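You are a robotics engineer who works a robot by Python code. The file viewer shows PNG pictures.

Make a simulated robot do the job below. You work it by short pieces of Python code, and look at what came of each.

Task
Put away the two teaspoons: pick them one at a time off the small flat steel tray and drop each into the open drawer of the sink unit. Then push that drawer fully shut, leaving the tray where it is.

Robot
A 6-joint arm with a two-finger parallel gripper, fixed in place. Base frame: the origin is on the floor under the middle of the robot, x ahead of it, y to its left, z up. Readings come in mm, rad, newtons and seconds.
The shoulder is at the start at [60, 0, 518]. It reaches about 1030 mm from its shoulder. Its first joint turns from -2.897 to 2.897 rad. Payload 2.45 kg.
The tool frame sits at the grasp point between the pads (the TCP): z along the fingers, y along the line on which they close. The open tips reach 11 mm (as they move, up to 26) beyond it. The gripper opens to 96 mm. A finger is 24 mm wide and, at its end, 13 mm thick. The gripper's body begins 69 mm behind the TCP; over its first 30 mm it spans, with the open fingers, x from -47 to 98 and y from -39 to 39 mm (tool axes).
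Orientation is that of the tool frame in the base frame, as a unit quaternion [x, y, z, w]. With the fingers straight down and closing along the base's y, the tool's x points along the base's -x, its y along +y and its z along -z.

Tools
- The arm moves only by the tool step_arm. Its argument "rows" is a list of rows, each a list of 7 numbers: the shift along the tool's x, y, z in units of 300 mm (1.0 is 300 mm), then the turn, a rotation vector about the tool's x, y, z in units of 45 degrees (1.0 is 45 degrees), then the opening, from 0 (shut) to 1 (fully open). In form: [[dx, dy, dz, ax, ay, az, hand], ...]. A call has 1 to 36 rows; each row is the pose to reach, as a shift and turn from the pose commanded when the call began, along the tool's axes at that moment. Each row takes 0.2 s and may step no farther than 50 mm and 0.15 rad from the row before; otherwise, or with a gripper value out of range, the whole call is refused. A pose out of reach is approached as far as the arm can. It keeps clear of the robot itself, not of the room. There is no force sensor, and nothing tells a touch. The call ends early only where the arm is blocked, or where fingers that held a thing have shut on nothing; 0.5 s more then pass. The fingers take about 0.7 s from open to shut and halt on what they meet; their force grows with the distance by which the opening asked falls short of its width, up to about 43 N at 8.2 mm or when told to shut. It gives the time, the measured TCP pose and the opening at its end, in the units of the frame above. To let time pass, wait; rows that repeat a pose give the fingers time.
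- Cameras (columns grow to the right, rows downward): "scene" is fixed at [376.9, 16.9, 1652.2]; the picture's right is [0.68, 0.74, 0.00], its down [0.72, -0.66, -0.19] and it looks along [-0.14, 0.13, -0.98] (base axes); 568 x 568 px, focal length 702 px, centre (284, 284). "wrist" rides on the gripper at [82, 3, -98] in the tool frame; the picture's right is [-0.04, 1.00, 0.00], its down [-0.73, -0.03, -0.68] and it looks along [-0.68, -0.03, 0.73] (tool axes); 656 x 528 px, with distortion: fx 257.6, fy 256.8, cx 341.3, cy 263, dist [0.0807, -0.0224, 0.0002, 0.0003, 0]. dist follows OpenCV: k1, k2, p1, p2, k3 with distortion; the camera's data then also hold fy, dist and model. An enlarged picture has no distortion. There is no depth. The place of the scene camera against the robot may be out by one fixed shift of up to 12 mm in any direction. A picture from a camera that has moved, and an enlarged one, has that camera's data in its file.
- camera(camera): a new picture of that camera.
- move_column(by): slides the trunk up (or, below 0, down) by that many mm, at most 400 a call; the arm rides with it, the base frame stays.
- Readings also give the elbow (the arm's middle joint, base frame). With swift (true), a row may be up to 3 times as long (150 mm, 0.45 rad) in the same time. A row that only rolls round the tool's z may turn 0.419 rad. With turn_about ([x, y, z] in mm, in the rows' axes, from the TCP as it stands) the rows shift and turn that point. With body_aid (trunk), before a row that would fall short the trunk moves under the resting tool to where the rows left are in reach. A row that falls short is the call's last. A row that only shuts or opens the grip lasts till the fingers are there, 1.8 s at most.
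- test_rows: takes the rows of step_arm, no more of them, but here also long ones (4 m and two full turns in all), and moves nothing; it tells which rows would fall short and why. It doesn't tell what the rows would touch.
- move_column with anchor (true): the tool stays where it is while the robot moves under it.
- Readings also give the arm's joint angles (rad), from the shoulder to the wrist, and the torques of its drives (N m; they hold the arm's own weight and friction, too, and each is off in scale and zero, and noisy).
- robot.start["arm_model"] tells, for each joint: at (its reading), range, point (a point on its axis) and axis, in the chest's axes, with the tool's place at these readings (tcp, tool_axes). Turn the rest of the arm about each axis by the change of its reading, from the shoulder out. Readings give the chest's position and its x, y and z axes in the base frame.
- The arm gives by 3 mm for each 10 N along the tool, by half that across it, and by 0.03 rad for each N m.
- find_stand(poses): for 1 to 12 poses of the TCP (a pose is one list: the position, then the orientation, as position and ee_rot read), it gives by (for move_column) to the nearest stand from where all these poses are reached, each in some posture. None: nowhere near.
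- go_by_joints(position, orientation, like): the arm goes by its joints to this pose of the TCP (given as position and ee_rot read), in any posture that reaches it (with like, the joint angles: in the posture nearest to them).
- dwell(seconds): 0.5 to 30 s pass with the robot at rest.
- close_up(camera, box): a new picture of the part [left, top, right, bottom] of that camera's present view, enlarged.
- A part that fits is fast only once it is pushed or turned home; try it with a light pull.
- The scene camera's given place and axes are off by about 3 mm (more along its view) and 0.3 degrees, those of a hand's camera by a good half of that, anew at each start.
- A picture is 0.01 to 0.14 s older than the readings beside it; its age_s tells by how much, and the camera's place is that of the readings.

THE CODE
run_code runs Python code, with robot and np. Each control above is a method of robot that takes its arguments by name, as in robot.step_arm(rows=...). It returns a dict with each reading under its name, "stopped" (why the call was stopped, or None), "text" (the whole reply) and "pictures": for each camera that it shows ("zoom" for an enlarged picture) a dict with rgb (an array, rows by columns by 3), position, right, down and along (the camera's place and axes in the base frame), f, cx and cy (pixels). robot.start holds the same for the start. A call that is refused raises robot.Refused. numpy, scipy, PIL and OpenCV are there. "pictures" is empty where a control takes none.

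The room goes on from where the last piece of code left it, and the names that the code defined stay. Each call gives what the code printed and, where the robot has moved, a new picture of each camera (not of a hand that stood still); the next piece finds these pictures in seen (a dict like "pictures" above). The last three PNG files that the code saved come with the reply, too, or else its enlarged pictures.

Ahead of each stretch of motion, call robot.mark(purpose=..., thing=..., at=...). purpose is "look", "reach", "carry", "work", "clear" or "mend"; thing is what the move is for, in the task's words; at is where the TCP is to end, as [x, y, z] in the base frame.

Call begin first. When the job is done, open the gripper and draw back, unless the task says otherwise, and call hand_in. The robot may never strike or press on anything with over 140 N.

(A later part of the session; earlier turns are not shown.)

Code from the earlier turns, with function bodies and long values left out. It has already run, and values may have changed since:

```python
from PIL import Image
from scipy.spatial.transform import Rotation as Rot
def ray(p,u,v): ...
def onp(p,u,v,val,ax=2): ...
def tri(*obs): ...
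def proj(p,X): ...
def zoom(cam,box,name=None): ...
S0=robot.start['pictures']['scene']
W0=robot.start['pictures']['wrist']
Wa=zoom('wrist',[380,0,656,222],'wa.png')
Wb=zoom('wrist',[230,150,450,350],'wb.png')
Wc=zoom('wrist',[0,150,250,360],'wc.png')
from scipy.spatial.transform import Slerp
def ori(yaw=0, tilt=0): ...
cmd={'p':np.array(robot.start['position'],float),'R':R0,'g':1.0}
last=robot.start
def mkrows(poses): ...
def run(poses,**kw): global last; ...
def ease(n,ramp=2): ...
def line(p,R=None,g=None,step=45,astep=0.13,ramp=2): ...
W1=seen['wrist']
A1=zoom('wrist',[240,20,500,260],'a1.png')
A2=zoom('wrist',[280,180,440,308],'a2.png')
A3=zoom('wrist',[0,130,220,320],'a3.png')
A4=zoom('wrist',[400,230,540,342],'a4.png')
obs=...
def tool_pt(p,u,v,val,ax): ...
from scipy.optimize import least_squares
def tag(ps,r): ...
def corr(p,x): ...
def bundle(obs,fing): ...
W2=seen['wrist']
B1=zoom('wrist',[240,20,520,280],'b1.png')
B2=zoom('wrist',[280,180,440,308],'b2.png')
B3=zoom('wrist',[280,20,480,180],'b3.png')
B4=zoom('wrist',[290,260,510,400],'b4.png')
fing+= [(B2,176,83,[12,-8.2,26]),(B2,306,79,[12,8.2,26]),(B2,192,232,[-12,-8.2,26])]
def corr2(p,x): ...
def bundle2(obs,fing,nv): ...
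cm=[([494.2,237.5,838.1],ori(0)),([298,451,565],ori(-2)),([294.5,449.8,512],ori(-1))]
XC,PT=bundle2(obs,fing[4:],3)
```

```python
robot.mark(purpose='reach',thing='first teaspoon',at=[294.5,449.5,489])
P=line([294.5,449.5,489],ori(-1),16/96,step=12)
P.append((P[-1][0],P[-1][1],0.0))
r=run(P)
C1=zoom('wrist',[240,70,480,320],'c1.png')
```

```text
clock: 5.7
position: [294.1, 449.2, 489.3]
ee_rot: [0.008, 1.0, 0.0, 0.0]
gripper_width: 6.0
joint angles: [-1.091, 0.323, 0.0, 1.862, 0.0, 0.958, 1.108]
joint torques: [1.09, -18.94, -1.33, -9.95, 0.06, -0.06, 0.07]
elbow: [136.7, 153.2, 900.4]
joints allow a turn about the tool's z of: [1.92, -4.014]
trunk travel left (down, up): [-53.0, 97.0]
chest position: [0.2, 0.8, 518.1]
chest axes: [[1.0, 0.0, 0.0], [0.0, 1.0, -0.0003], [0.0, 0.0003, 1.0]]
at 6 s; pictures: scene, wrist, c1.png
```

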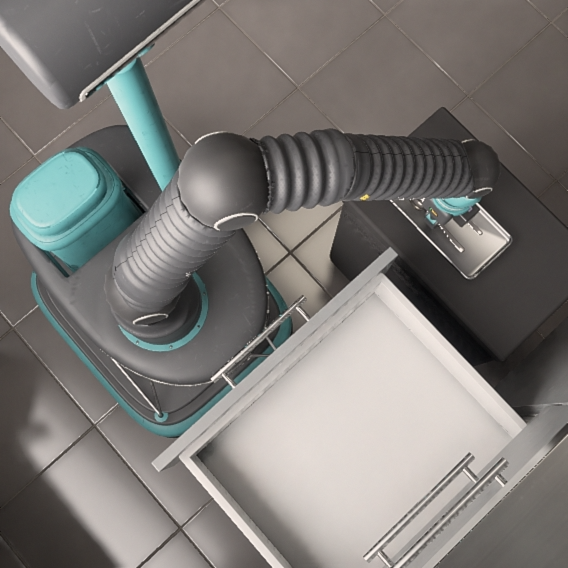

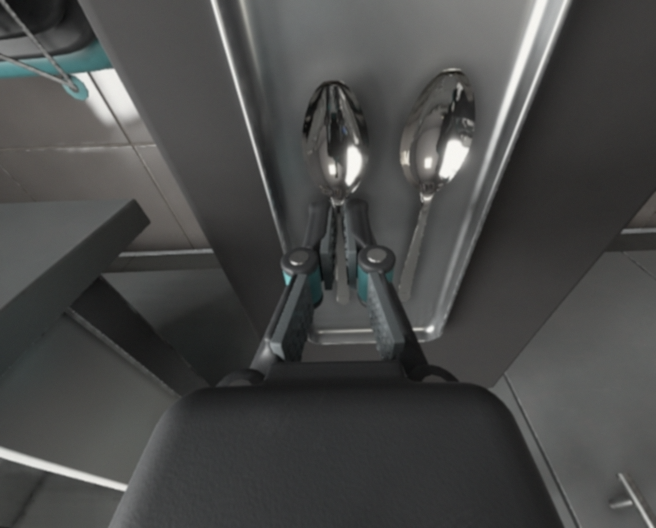

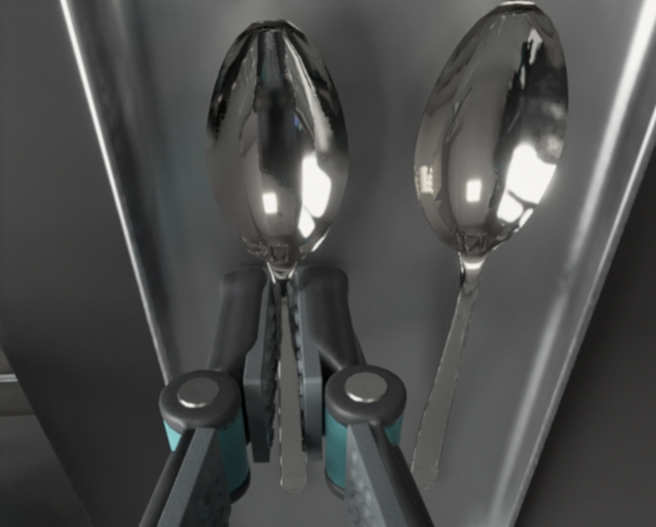

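```python
W3=seen['wrist']
D1=zoom('scene',[350,250,550,450],'d1.png')
print('left wall inner top',onp(Wc,311,155,542).round(1),onp(Wc,208,0,542).round(1))
print('floor',onp(Wc,398,148,-126,1).round(1),onp(Wc,316,0,-126,1).round(1))
print('front bottom',onp(A3,497,57,288,0).round(1),onp(A3,497,57,324,1).round(1))
print('side bottom',onp(A3,385,263,296,1).round(1),onp(A3,372,273,296,1).round(1),'top',onp(A3,230,427,296,1).round(1))
```

```text
left wall inner top [ 642.7 -128.3  542. ] [ 538.2 -128.3  542. ]
floor [ 684.3 -126.   464.2] [ 566.  -126.   463.9]
front bottom [288.  323.3 442.4] [287.7 324.  443.5]
side bottom [324.  296.  492.8] [323.3 296.  498.5] top [324.  296.  554.6]
at 6 s; pictures: d1.png
```

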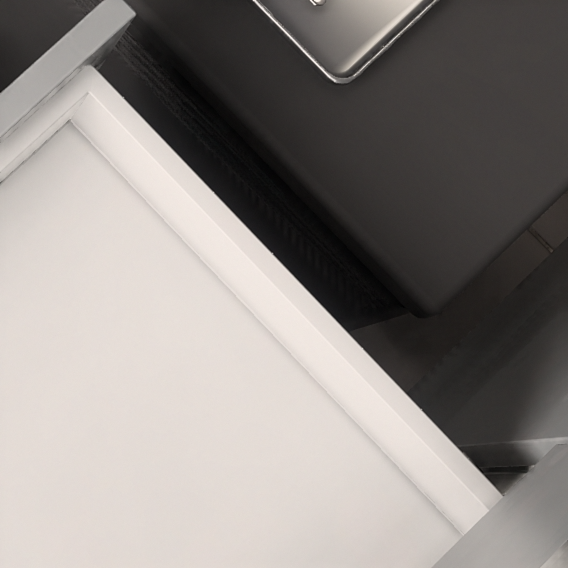

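```python
c=corr(D1,XC)
for z in (542,548,555):
    t=onp(c,88,91,z);print(z,'outer',onp(c,88,65,z).round(1),'inner top',t.round(1),'floor',onp(c,72,121,t[1],1).round(1),onp(c,463,535,onp(c,486,510,z)[1],1).round(1))
def path(wps,Rs=None,gs=None,step=45,slow0=14,slow1=14,acc=14,astep=0.13):
    # smooth Bezier through control points; speed ramps at both ends
    from scipy.special import comb
    Q=np.array([cmd['p']]+list(wps),float);n=len(Q)-1;t=np.linspace(0,1,600)[:,None]
    B=sum(comb(n,i)*t**i*(1-t)**(n-i)*Q[i] for i in range(n+1))
    s=np.r_[0,np.cumsum(np.linalg.norm(np.diff(B,axis=0),axis=1))];L=s[-1]
    N=2
    while True:
        w=np.array([min(step,slow0+acc*i,slow1+acc*(N-1-i)) for i in range(N)],float)
        if w.sum()>=L:break
        N+=1
    u=np.cumsum(w)/w.sum();u[-1]=1
    R1=cmd['R'] if Rs is None else Rs;sl=Slerp([0,1],Rot.concatenate([cmd['R'],R1]))
    g1=cmd['g'] if gs is None else gs
    return [(np.array([np.interp(a*L,s,B[:,k]) for k in range(3)]),sl(a),cmd['g']+(g1-cmd['g'])*min(1,a*1.5)) for a in u]
P=path([[294.5,449.5,600],[400,440,680],[455,300,690],[460,170,620],[460,170,508]])
for p,R,g in P: print(p.round(0))
print(robot.test_rows(rows=mkrows(P))['text'])
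```

```text
542 outer [306.4 294.2 542. ] inner top [317.3 283.8 542. ] floor [319.6 283.8 457.9] [651.1 283.2 456.9]
548 outer [306.8 292.7 548. ] inner top [317.6 282.4 548. ] floor [319.9 282.4 464.3] [649.6 281.7 463.3]
555 outer [307.2 291.  555. ] inner top [318.  280.7 555. ] floor [320.3 280.7 471.8] [647.9 280.1 470.9]
[295. 449. 502.]
[300. 448. 529.]
[315. 443. 566.]
[337. 431. 601.]
[363. 409. 627.]
[389. 378. 644.]
[412. 342. 650.]
[430. 303. 647.]
[443. 264. 634.]
[452. 227. 613.]
[457. 196. 583.]
[460. 177. 548.]
[460. 171. 521.]
[460. 170. 508.]
every row is in reach
at 6 s; pictures: scene, wrist
```

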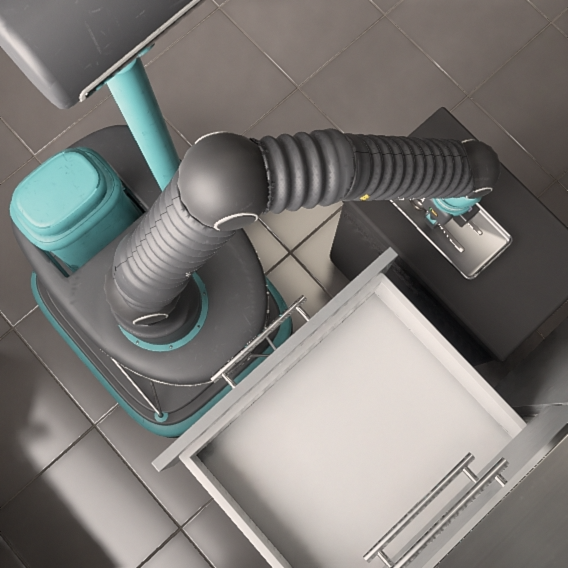

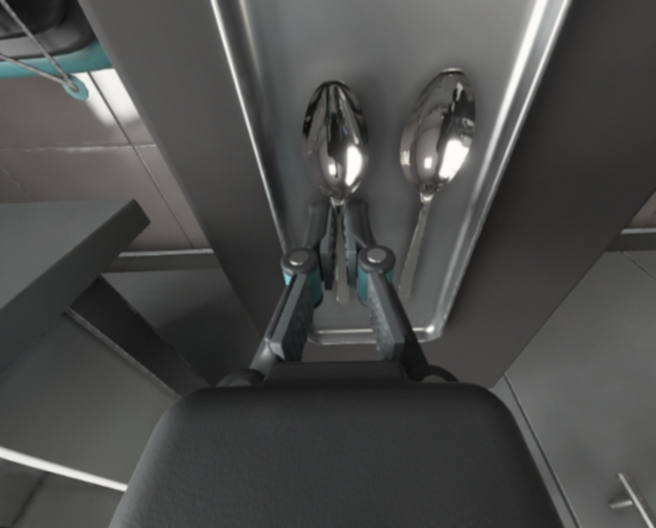

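```python
robot.mark(purpose='carry',thing='first teaspoon',at=[460,130,508])
P=path([[294.5,449.5,600],[400,440,675],[455,290,680],[460,130,610],[460,130,508]])
r=run(P)
```

```text
clock: 9.2
position: [459.3, 129.6, 507.9]
ee_rot: [0.008, 1.0, 0.0, 0.0]
gripper_width: 6.0
joint angles: [-0.314, 0.115, 0.0, 2.094, 0.0, 0.934, 0.332]
joint torques: [0.59, -14.03, -1.23, -10.3, 0.02, 0.09, 0.1]
elbow: [142.3, 25.2, 927.7]
joints allow a turn about the tool's z of: [2.618, -3.316]
trunk travel left (down, up): [-53.0, 97.0]
chest position: [0.2, 0.7, 518.1]
chest axes: [[1.0, 0.0, -0.0001], [0.0, 1.0, -0.0001], [0.0001, 0.0001, 1.0]]
at 9 s; pictures: scene, wrist
```

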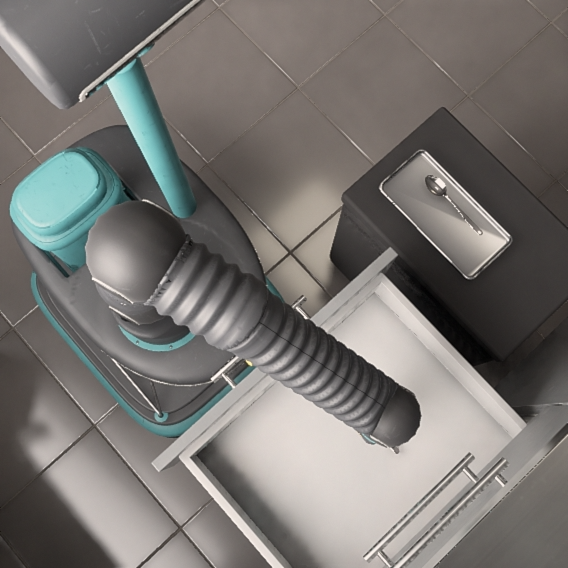

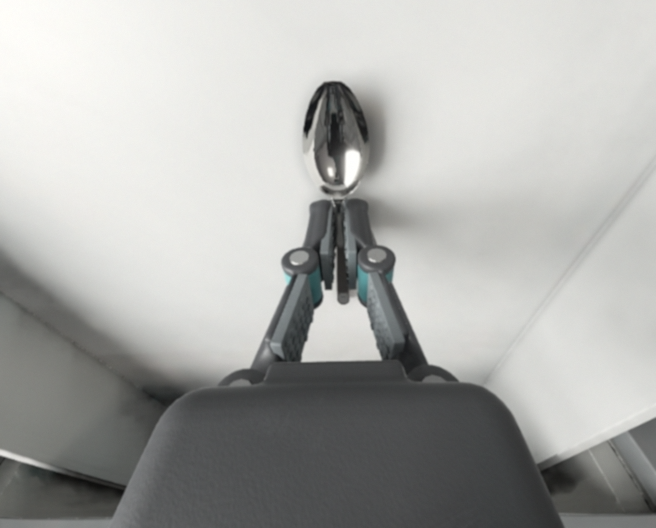

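```python
W4=seen['wrist']
print('floor',onp(W4,655,160,283,1).round(1),onp(W4,520,335,283,1).round(1),onp(W4,0,293,-128,1).round(1))
robot.mark(purpose='clear',thing='first teaspoon',at=[460,130,508])
r=run([(cmd['p'],cmd['R'],24/96)])
E=robot.camera(camera='wrist')['pictures']['wrist'];Image.fromarray(E['rgb']).save('rel1.png')
robot.mark(purpose='reach',thing='second teaspoon',at=[294.5,494,489])
P=path([[460,130,610],[455,290,675],[390,480,675],[294.5,494,610],[294.5,494,512]],Rs=ori(-1))
P=[(p,R,(24 if i<5 else 15)/96) for i,(p,R,g) in enumerate(P)]
print([p.round(0).tolist() for p,_,_ in P])
r=run(P)
F1=zoom('wrist',[220,70,460,320],'f1.png')
```

```text
floor [440.4 283.  474. ] [597.6 283.  473.2] [ 518.8 -128.   470.3]
clock: 9.9
position: [459.3, 129.7, 507.8]
ee_rot: [0.008, 1.0, 0.0, 0.0]
gripper_width: 23.9
joint angles: [-0.314, 0.115, 0.0, 2.094, -0.002, 0.932, 0.332]
joint torques: [0.94, -13.89, -1.42, -9.94, 0.02, 0.06, 0.06]
elbow: [142.3, 25.2, 927.7]
joints allow a turn about the tool's z of: [2.618, -3.316]
trunk travel left (down, up): [-53.0, 97.0]
chest position: [0.2, 0.7, 518.1]
chest axes: [[1.0, 0.0, -0.0001], [0.0, 1.0, -0.0001], [0.0001, 0.0001, 1.0]]
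[[460.0, 131.0, 521.0], [459.0, 140.0, 546.0], [457.0, 164.0, 578.0], [452.0, 199.0, 603.0], [444.0, 237.0, 621.0], [434.0, 276.0, 634.0], [421.0, 317.0, 642.0], [406.0, 357.0, 644.0], [387.0, 395.0, 642.0], [366.0, 431.0, 632.0], [342.0, 461.0, 615.0], [318.0, 483.0, 586.0], [301.0, 492.0, 551.0], [295.0, 494.0, 525.0], [294.0, 494.0, 512.0]]
clock: 13.4
position: [295.9, 493.4, 513.0]
ee_rot: [0.009, 1.0, 0.0, -0.001]
gripper_width: 14.7
joint angles: [-1.124, 0.384, 0.0, 1.703, 0.003, 1.054, 1.14]
joint torques: [0.91, -20.33, -1.23, -10.51, 0.09, -0.12, 0.12]
elbow: [142.5, 174.3, 889.5]
joints allow a turn about the tool's z of: [1.745, -4.014]
trunk travel left (down, up): [-53.0, 97.0]
chest position: [0.2, 0.8, 518.1]
chest axes: [[1.0, 0.0, 0.0], [0.0, 1.0, -0.0003], [0.0, 0.0003, 1.0]]
at 13 s; pictures: scene, wrist, rel1.png, f1.png
```

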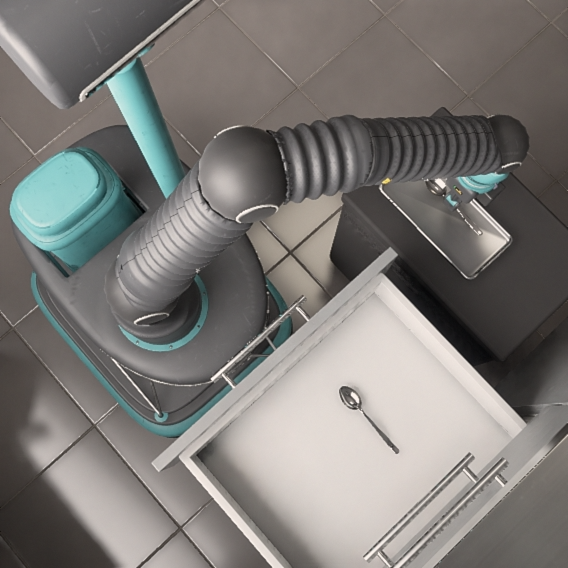

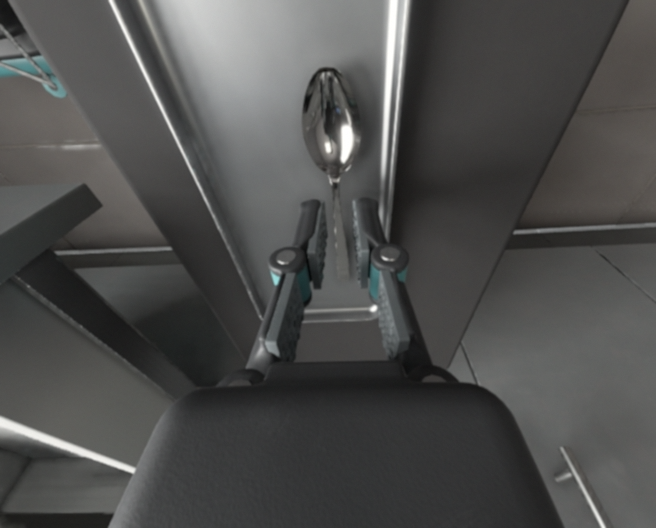

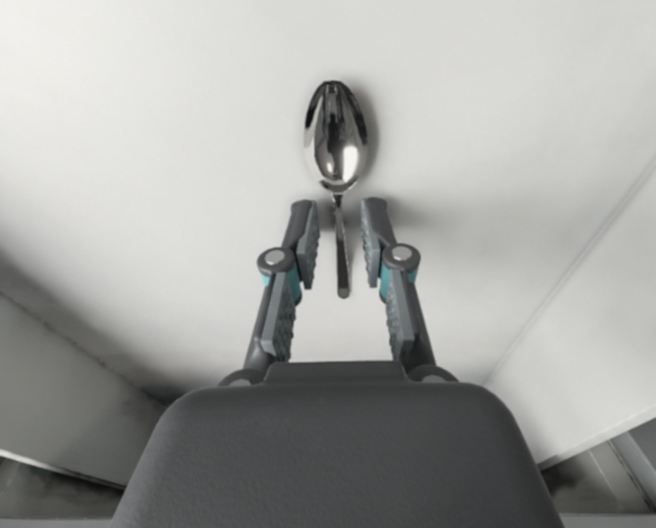

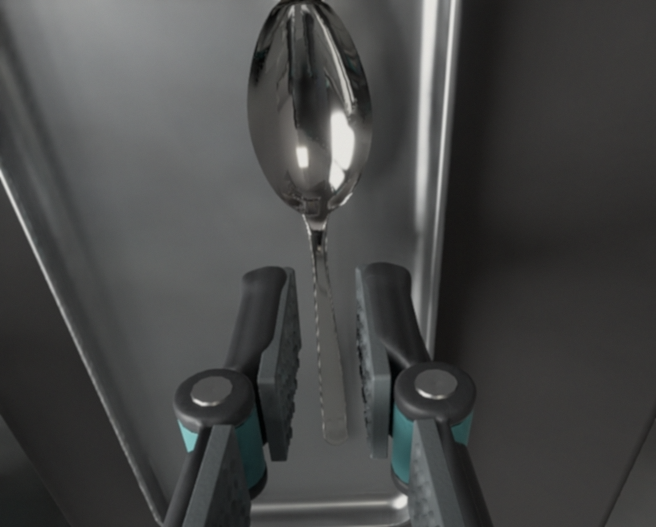

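```python
robot.mark(purpose='reach',thing='second teaspoon',at=[294.5,493,489])
P=line([294.5,493.1,489],ori(-1),15/96,step=12)
P.append((P[-1][0],P[-1][1],0.0))
r=run(P)
F2=zoom('wrist',[220,70,460,320],'f2.png')
```

```text
clock: 15.4
position: [294.9, 492.6, 489.5]
ee_rot: [0.009, 1.0, 0.0, 0.0]
gripper_width: 5.9
joint angles: [-1.124, 0.403, 0.0, 1.738, 0.002, 1.0, 1.141]
joint torques: [0.78, -20.42, -1.34, -9.22, 0.1, 0.03, 0.12]
elbow: [146.1, 180.5, 887.1]
joints allow a turn about the tool's z of: [1.745, -4.014]
trunk travel left (down, up): [-53.0, 97.0]
chest position: [0.2, 0.7, 518.1]
chest axes: [[1.0, 0.0, 0.0], [0.0, 1.0, -0.0002], [0.0, 0.0002, 1.0]]
at 15 s; pictures: scene, wrist, f2.png
```

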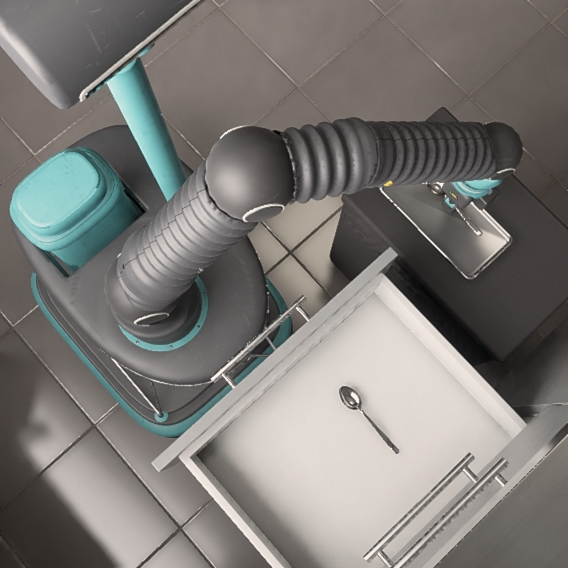

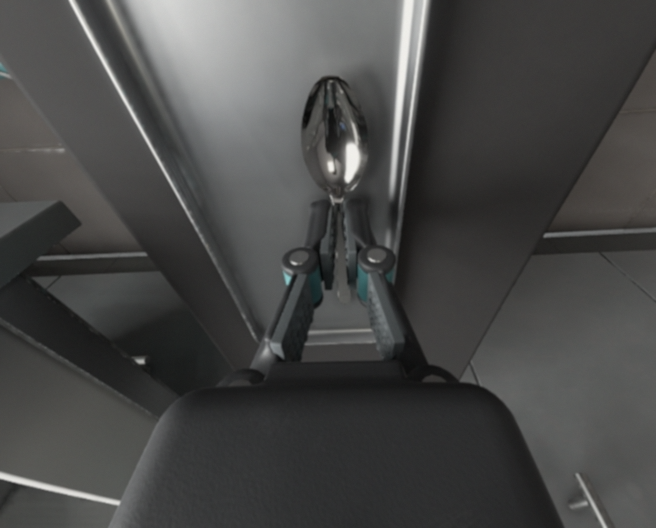

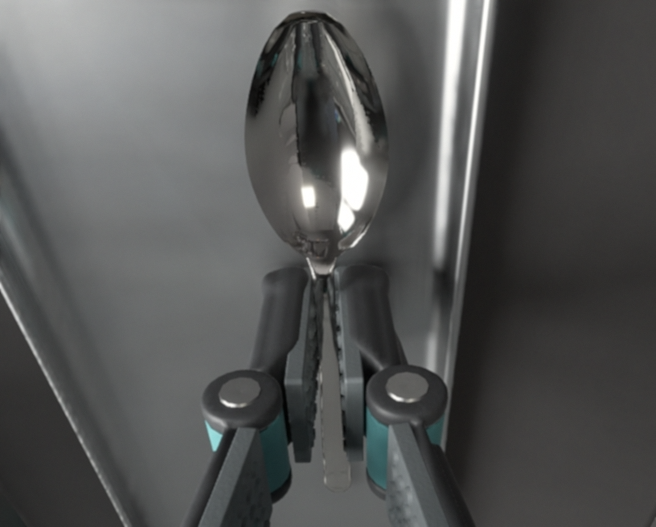

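```python
robot.mark(purpose='carry',thing='second teaspoon',at=[460,190,509])
P=path([[294.5,493.1,600],[400,480,675],[455,320,685],[460,190,620],[460,190,509]])
r=run(P)
```

```text
clock: 18.6
position: [459.9, 189.5, 507.7]
ee_rot: [0.009, 1.0, 0.0, -0.001]
gripper_width: 5.9
joint angles: [-0.443, 0.166, 0.0, 2.03, 0.002, 0.949, 0.459]
joint torques: [1.26, -14.85, -1.26, -9.99, -0.01, -0.05, 0.07]
elbow: [155.9, 44.1, 922.7]
joints allow a turn about the tool's z of: [2.443, -3.491]
trunk travel left (down, up): [-53.0, 97.0]
chest position: [0.2, 0.7, 518.1]
chest axes: [[1.0, 0.0, -0.0001], [0.0, 1.0, -0.0002], [0.0001, 0.0002, 1.0]]
at 19 s; pictures: scene, wrist
```

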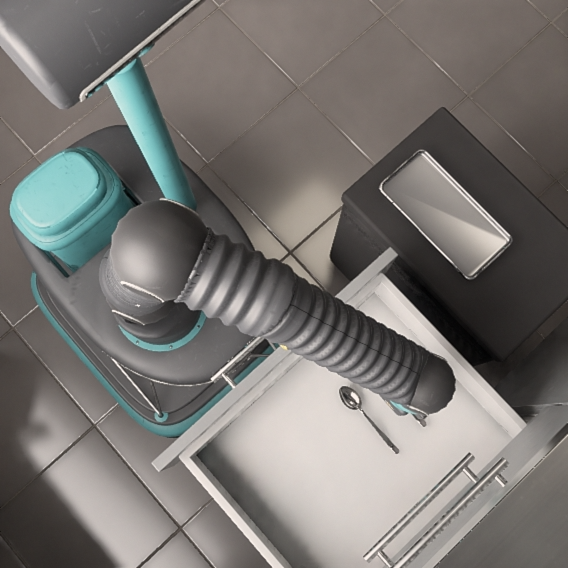

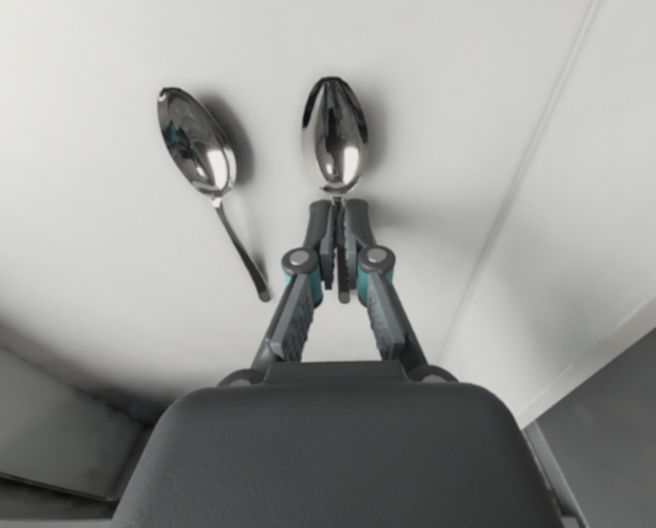

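```python
W5=seen['wrist']
robot.mark(purpose='clear',thing='second teaspoon',at=[460,190,509])
r=run([(cmd['p'],cmd['R'],24/96)])
RP=ori(0,40)
P=path([[462,190,660],[400,215,715],[215,250,700],[222,250,590],[240,250,560]])
n=len(P)
w=np.array([0,.3,.7]+[1]*(n-6)+[.8,.5,.2]);u=np.cumsum(w)/w.sum()
sl=Slerp([0,1],Rot.concatenate([cmd['R'],RP]))
P=[(p,sl(min(1,a)),(24/96 if i<3 else 0.0)) for i,((p,_,_),a) in enumerate(zip(P,u))]
G=np.array([[x,0,z] for x in(-12,12) for z in np.linspace(-69,28,8)]+[[x,0,z] for x in np.linspace(-50,115,18) for z in (-69,-100,-140)])
def dbox(X,lo,hi): return np.linalg.norm(np.maximum(0,np.maximum(np.array(lo)-X,X-np.array(hi))),axis=1).min()
pr=cmd['R']
for p,R,g in P:
    X=p+R.apply(G);print(p.round(0),round((pr.inv()*R).magnitude(),3),round(dbox(X,[288,-170,440],[306,326,584])));pr=R
print(robot.test_rows(rows=mkrows(P+[([x,250,560],RP,0) for x in np.linspace(270,600,12)]))['text'])
print('pole',[onp(S0,180,212,z).round(0) for z in (300,350)],[onp(S0,125,70,z).round(0) for z in (800,900,1000)])
```

```text
clock: 19.3
position: [458.9, 190.5, 509.6]
ee_rot: [0.009, 1.0, 0.0, 0.0]
gripper_width: 23.9
joint angles: [-0.443, 0.164, 0.0, 2.028, 0.002, 0.951, 0.461]
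joint torques: [1.14, -14.69, -1.38, -10.4, 0.01, 0.05, 0.08]
elbow: [155.9, 48.3, 919.7]
joints allow a turn about the tool's z of: [2.443, -3.491]
trunk travel left (down, up): [-53.0, 97.0]
chest position: [0.2, 0.7, 518.1]
chest axes: [[1.0, 0.0, -0.0001], [0.0, 1.0, -0.0002], [0.0001, 0.0002, 1.0]]
[460. 190. 522.] 0.0 40
[458. 191. 549.] 0.025 47
[451. 193. 588.] 0.058 68
[433. 199. 626.] 0.082 91
[403. 207. 654.] 0.082 101
[365. 217. 670.] 0.082 79
[323. 227. 671.] 0.082 59
[284. 236. 659.] 0.082 45
[251. 244. 634.] 0.082 35
[234. 249. 599.] 0.066 27
[235. 250. 572.] 0.041 26
[240. 250. 560.] 0.016 21
every row is in reach
pole [array([-70., 144., 300.]), array([-53., 139., 350.])] [array([-101.,  171.,  800.]), array([-45., 153., 900.]), array([  11.,  135., 1000.])]
at 19 s; pictures: scene, wrist
```

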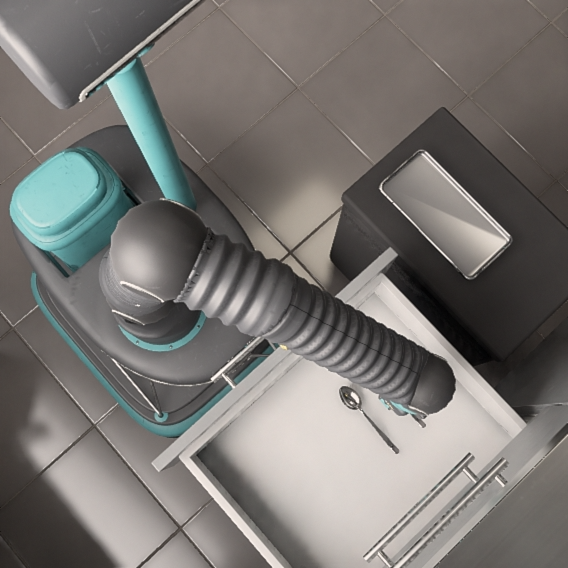

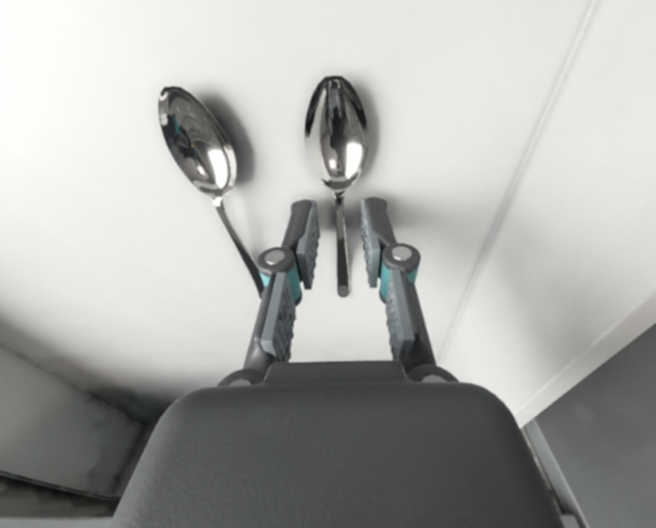

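```python
robot.mark(purpose='reach',thing='open drawer of the sink unit',at=[240,250,560])
r=run(P)
```

```text
clock: 22.1
position: [239.2, 249.7, 559.7]
ee_rot: [0.001, 0.939, 0.0, 0.343]
gripper_width: 0.0
joint angles: [-1.426, -0.286, 0.0, 2.503, -0.855, 1.005, 1.936]
joint torques: [1.37, -3.89, -1.41, -10.25, -0.65, 0.25, 0.03]
elbow: [49.8, -77.6, 926.5]
joints allow a turn about the tool's z of: [1.047, -4.887]
trunk travel left (down, up): [-53.0, 97.0]
chest position: [0.2, 0.7, 518.1]
chest axes: [[1.0, 0.0, 0.0], [0.0, 1.0, -0.0002], [0.0, 0.0002, 1.0]]
at 22 s; pictures: scene, wrist
```

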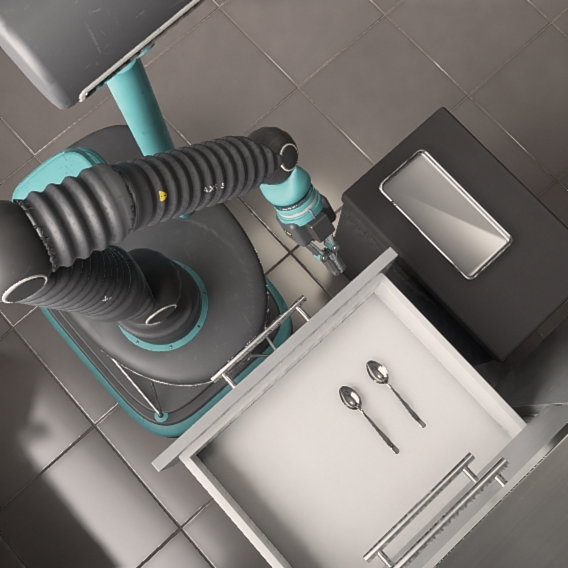

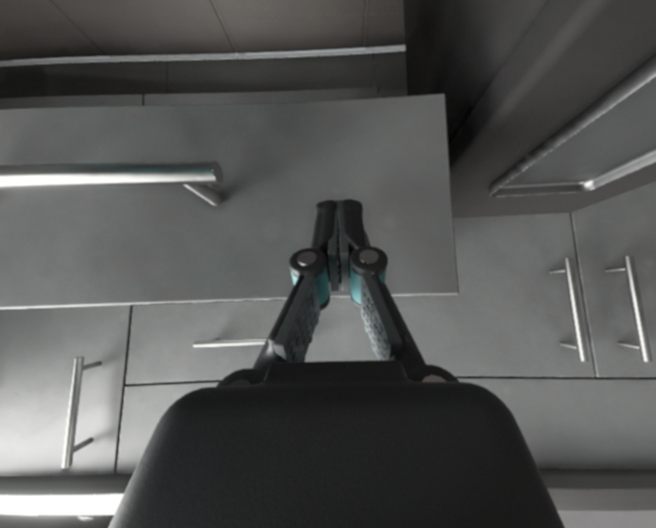

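```python
W6=seen['wrist'];S6=seen['scene']
robot.mark(purpose='work',thing='open drawer of the sink unit',at=[595,250,560])
st=np.array([8,9,9,12,17,22]+[26]*8+[21,15,9,5],float);st*=(575-240)/st.sum()
r=run([(np.array([240+x,250,560]),RP,0.0) for x in np.cumsum(st)])
G1=zoom('wrist',[330,60,560,330],'g1.png')
G2=zoom('scene',[440,340,568,468],'g2.png')
```

```text
clock: 26.1
position: [573.5, 249.8, 559.5]
ee_rot: [0.001, 0.94, 0.001, 0.341]
gripper_width: 0.0
joint angles: [-0.59, 0.176, 0.0, 2.014, -0.846, 0.494, 1.258]
joint torques: [0.52, -16.32, -1.31, -11.36, -0.58, -0.71, 0.11]
elbow: [153.0, 63.5, 918.6]
joints allow a turn about the tool's z of: [1.745, -4.189]
trunk travel left (down, up): [-53.0, 97.0]
chest position: [0.2, 0.7, 518.1]
chest axes: [[1.0, -0.0003, 0.0], [0.0003, 1.0, -0.0002], [0.0, 0.0002, 1.0]]
at 26 s; pictures: scene, wrist, g1.png, g2.png
```

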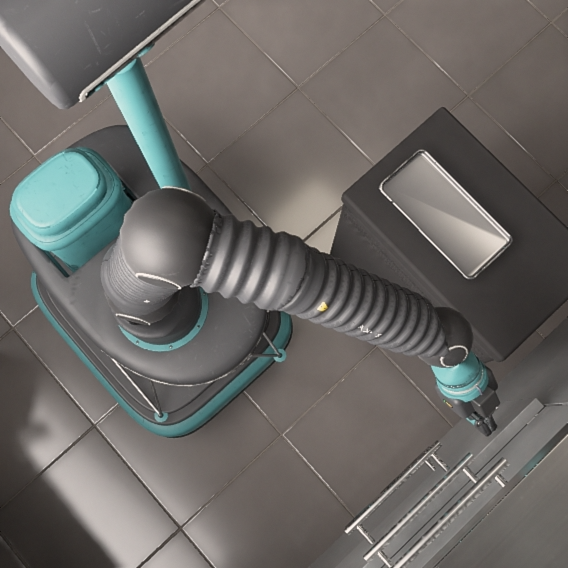

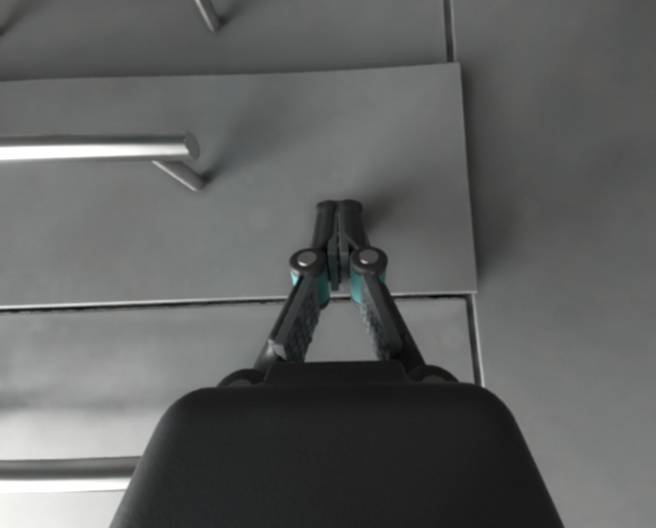

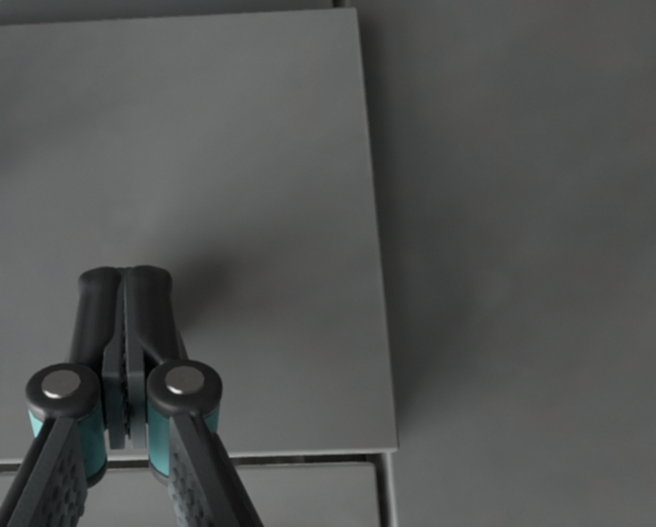

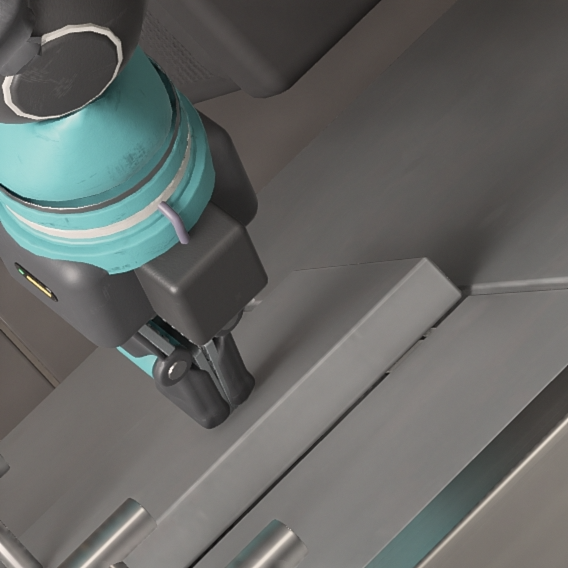

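```python
c=corr(G2,XC)
a=onp(c,423,258,583);b=onp(c,463,296,583);print(a.round(1),b.round(1), 'upper panel lower edge',onp(c,468,297,587).round(1),onp(c,195,567,587).round(1))
t=onp(G1,397,449,600,0);print(t.round(1),onp(G1,375,463,t[1],1).round(1))
t=onp(G1,356,8,600,0);print(t.round(1),onp(G1,333,4,t[1],1).round(1))
```

```text
[603.5 322.5 583. ] [621.4 323.3 583. ] upper panel lower edge [621.8 323.2 587. ] [622.  192.5 587. ]
[600.  323.7 583.2] [615.  323.7 587.2]
[600.  323.9 444. ] [616.5 323.9 426.5]
at 26 s; pictures: none, as the robot has not moved
```

```python
robot.mark(purpose='work',thing='open drawer of the sink unit',at=[596,250,560])
r=run([(np.array([x,250,560]),RP,0.0) for x in (580,586,591,594,596)])
H1=zoom('wrist',[330,60,560,330],'h1.png')
H2=zoom('scene',[440,340,568,468],'h2.png')
```

```text
clock: 27.3
position: [591.7, 249.5, 560.2]
ee_rot: [0.0, 0.94, 0.001, 0.341]
gripper_width: 0.0
joint angles: [-0.567, 0.209, 0.0, 1.969, -0.817, 0.489, 1.21]
joint torques: [3.78, -15.71, -1.06, -13.85, -1.13, -1.07, 0.04]
elbow: [166.6, 66.3, 917.2]
joints allow a turn about the tool's z of: [1.745, -4.189]
trunk travel left (down, up): [-53.0, 97.0]
chest position: [0.0, 0.7, 518.1]
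chest axes: [[1.0, 0.0003, 0.0003], [-0.0003, 1.0, -0.0001], [-0.0003, 0.0001, 1.0]]
at 27 s; pictures: scene, wrist, h1.png, h2.png
```

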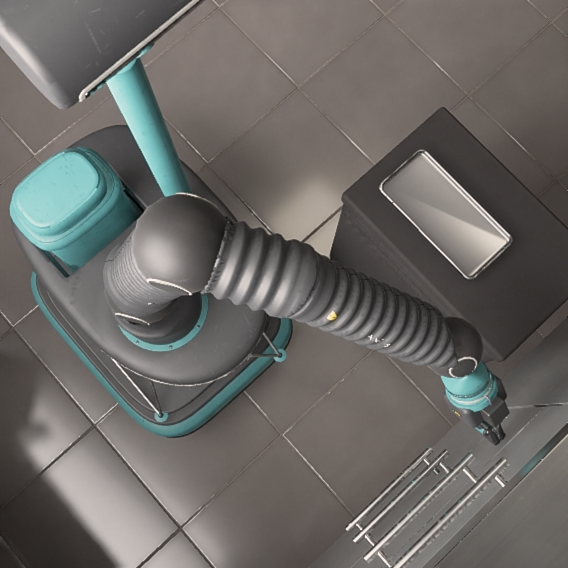

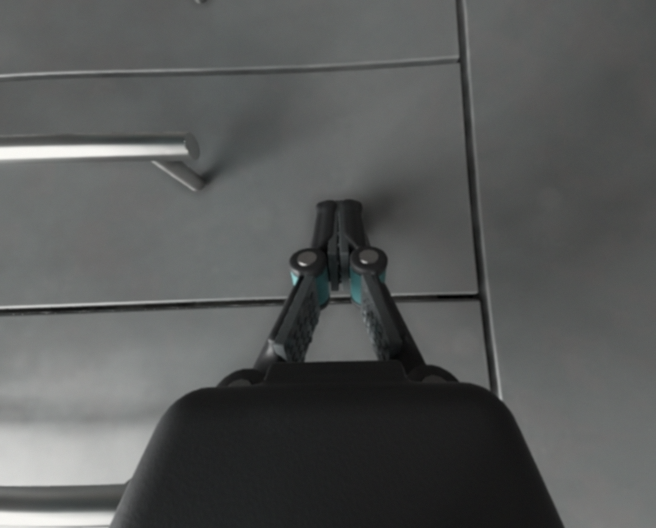

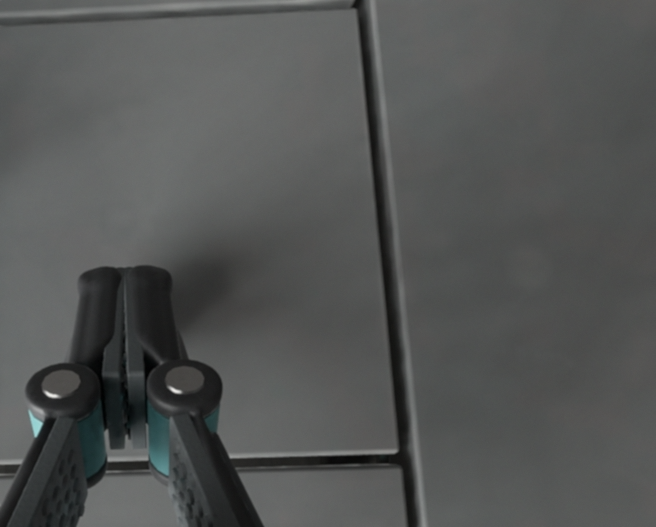

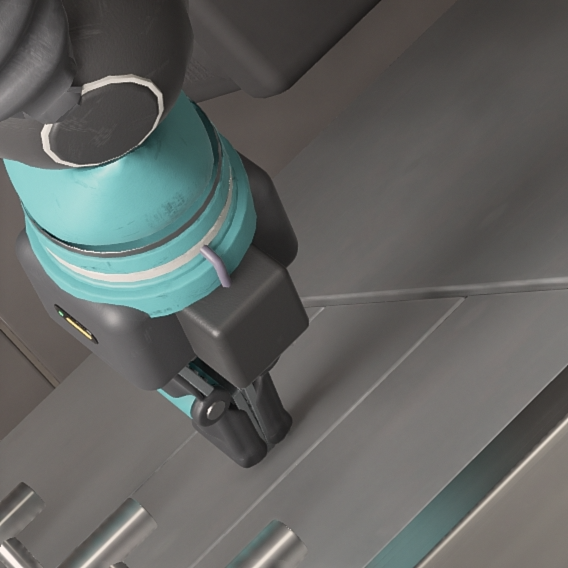

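```python
robot.mark(purpose='clear',thing='drawer of the sink unit',at=[470,250,630])
P=line([470,250,630],RP,0,step=32)
P=[(p,R,float(np.clip((i-1)/3,0,1))) for i,(p,R,g) in enumerate(P)]
r=run(P)
J1=zoom('scene',[440,340,568,468],'j1.png')
J2=zoom('scene',[365,135,525,295],'j2.png')
```

```text
clock: 29.2
position: [470.1, 250.0, 631.6]
ee_rot: [-0.001, 0.94, 0.0, 0.341]
gripper_width: 96.0
joint angles: [-0.754, -0.086, 0.0, 2.115, -0.742, 0.707, 1.23]
joint torques: [1.84, -9.47, -1.11, -11.64, -0.54, -0.44, 0.05]
elbow: [62.7, -0.4, 937.1]
joints allow a turn about the tool's z of: [1.745, -4.189]
trunk travel left (down, up): [-53.0, 97.0]
chest position: [0.2, 0.7, 518.1]
chest axes: [[1.0, 0.0, 0.0], [0.0, 1.0, -0.0002], [0.0, 0.0002, 1.0]]
at 29 s; pictures: scene, wrist, j1.png, j2.png
```

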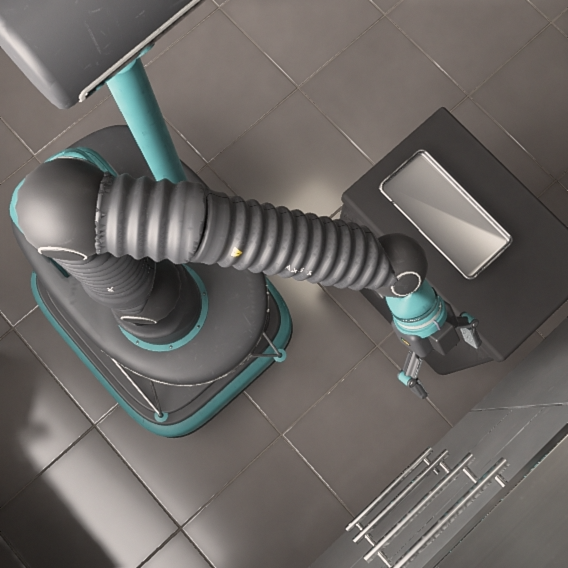

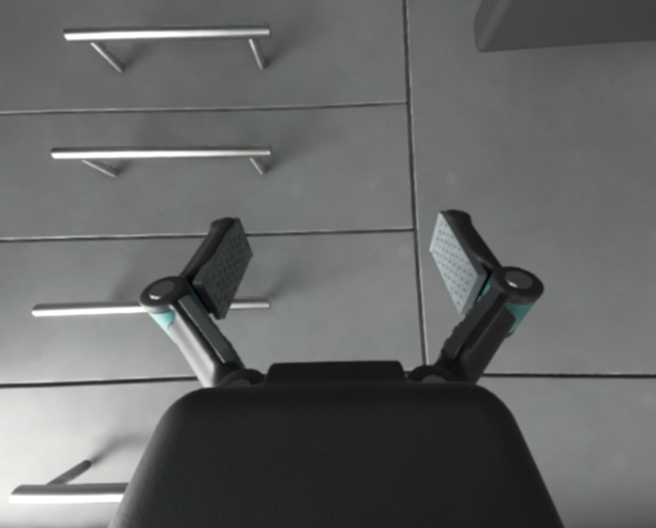

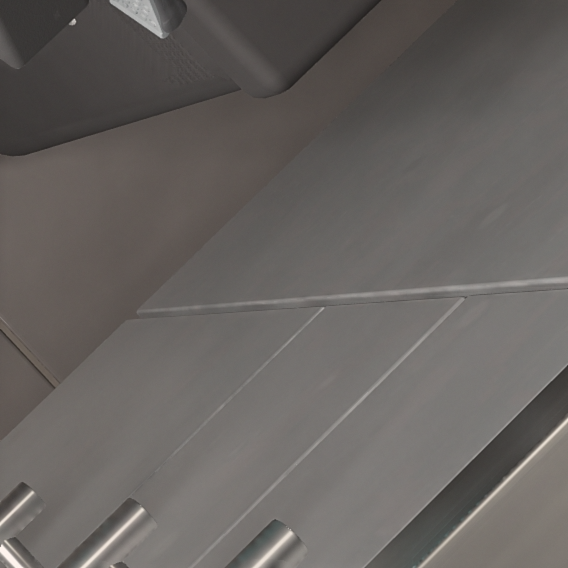

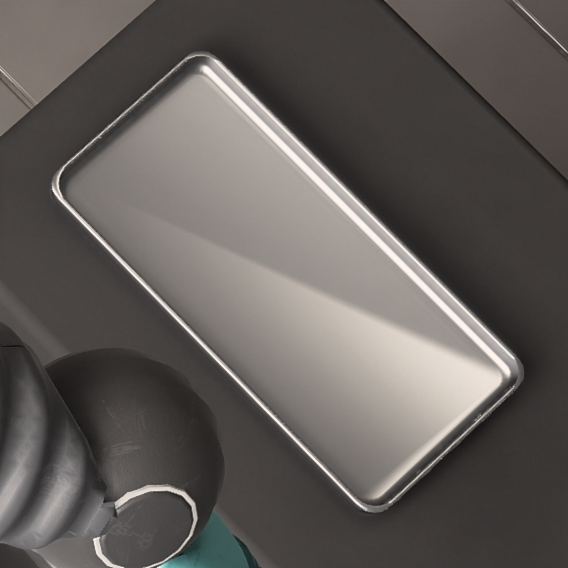

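Request:
hand_in()

```text
Handed in.
```

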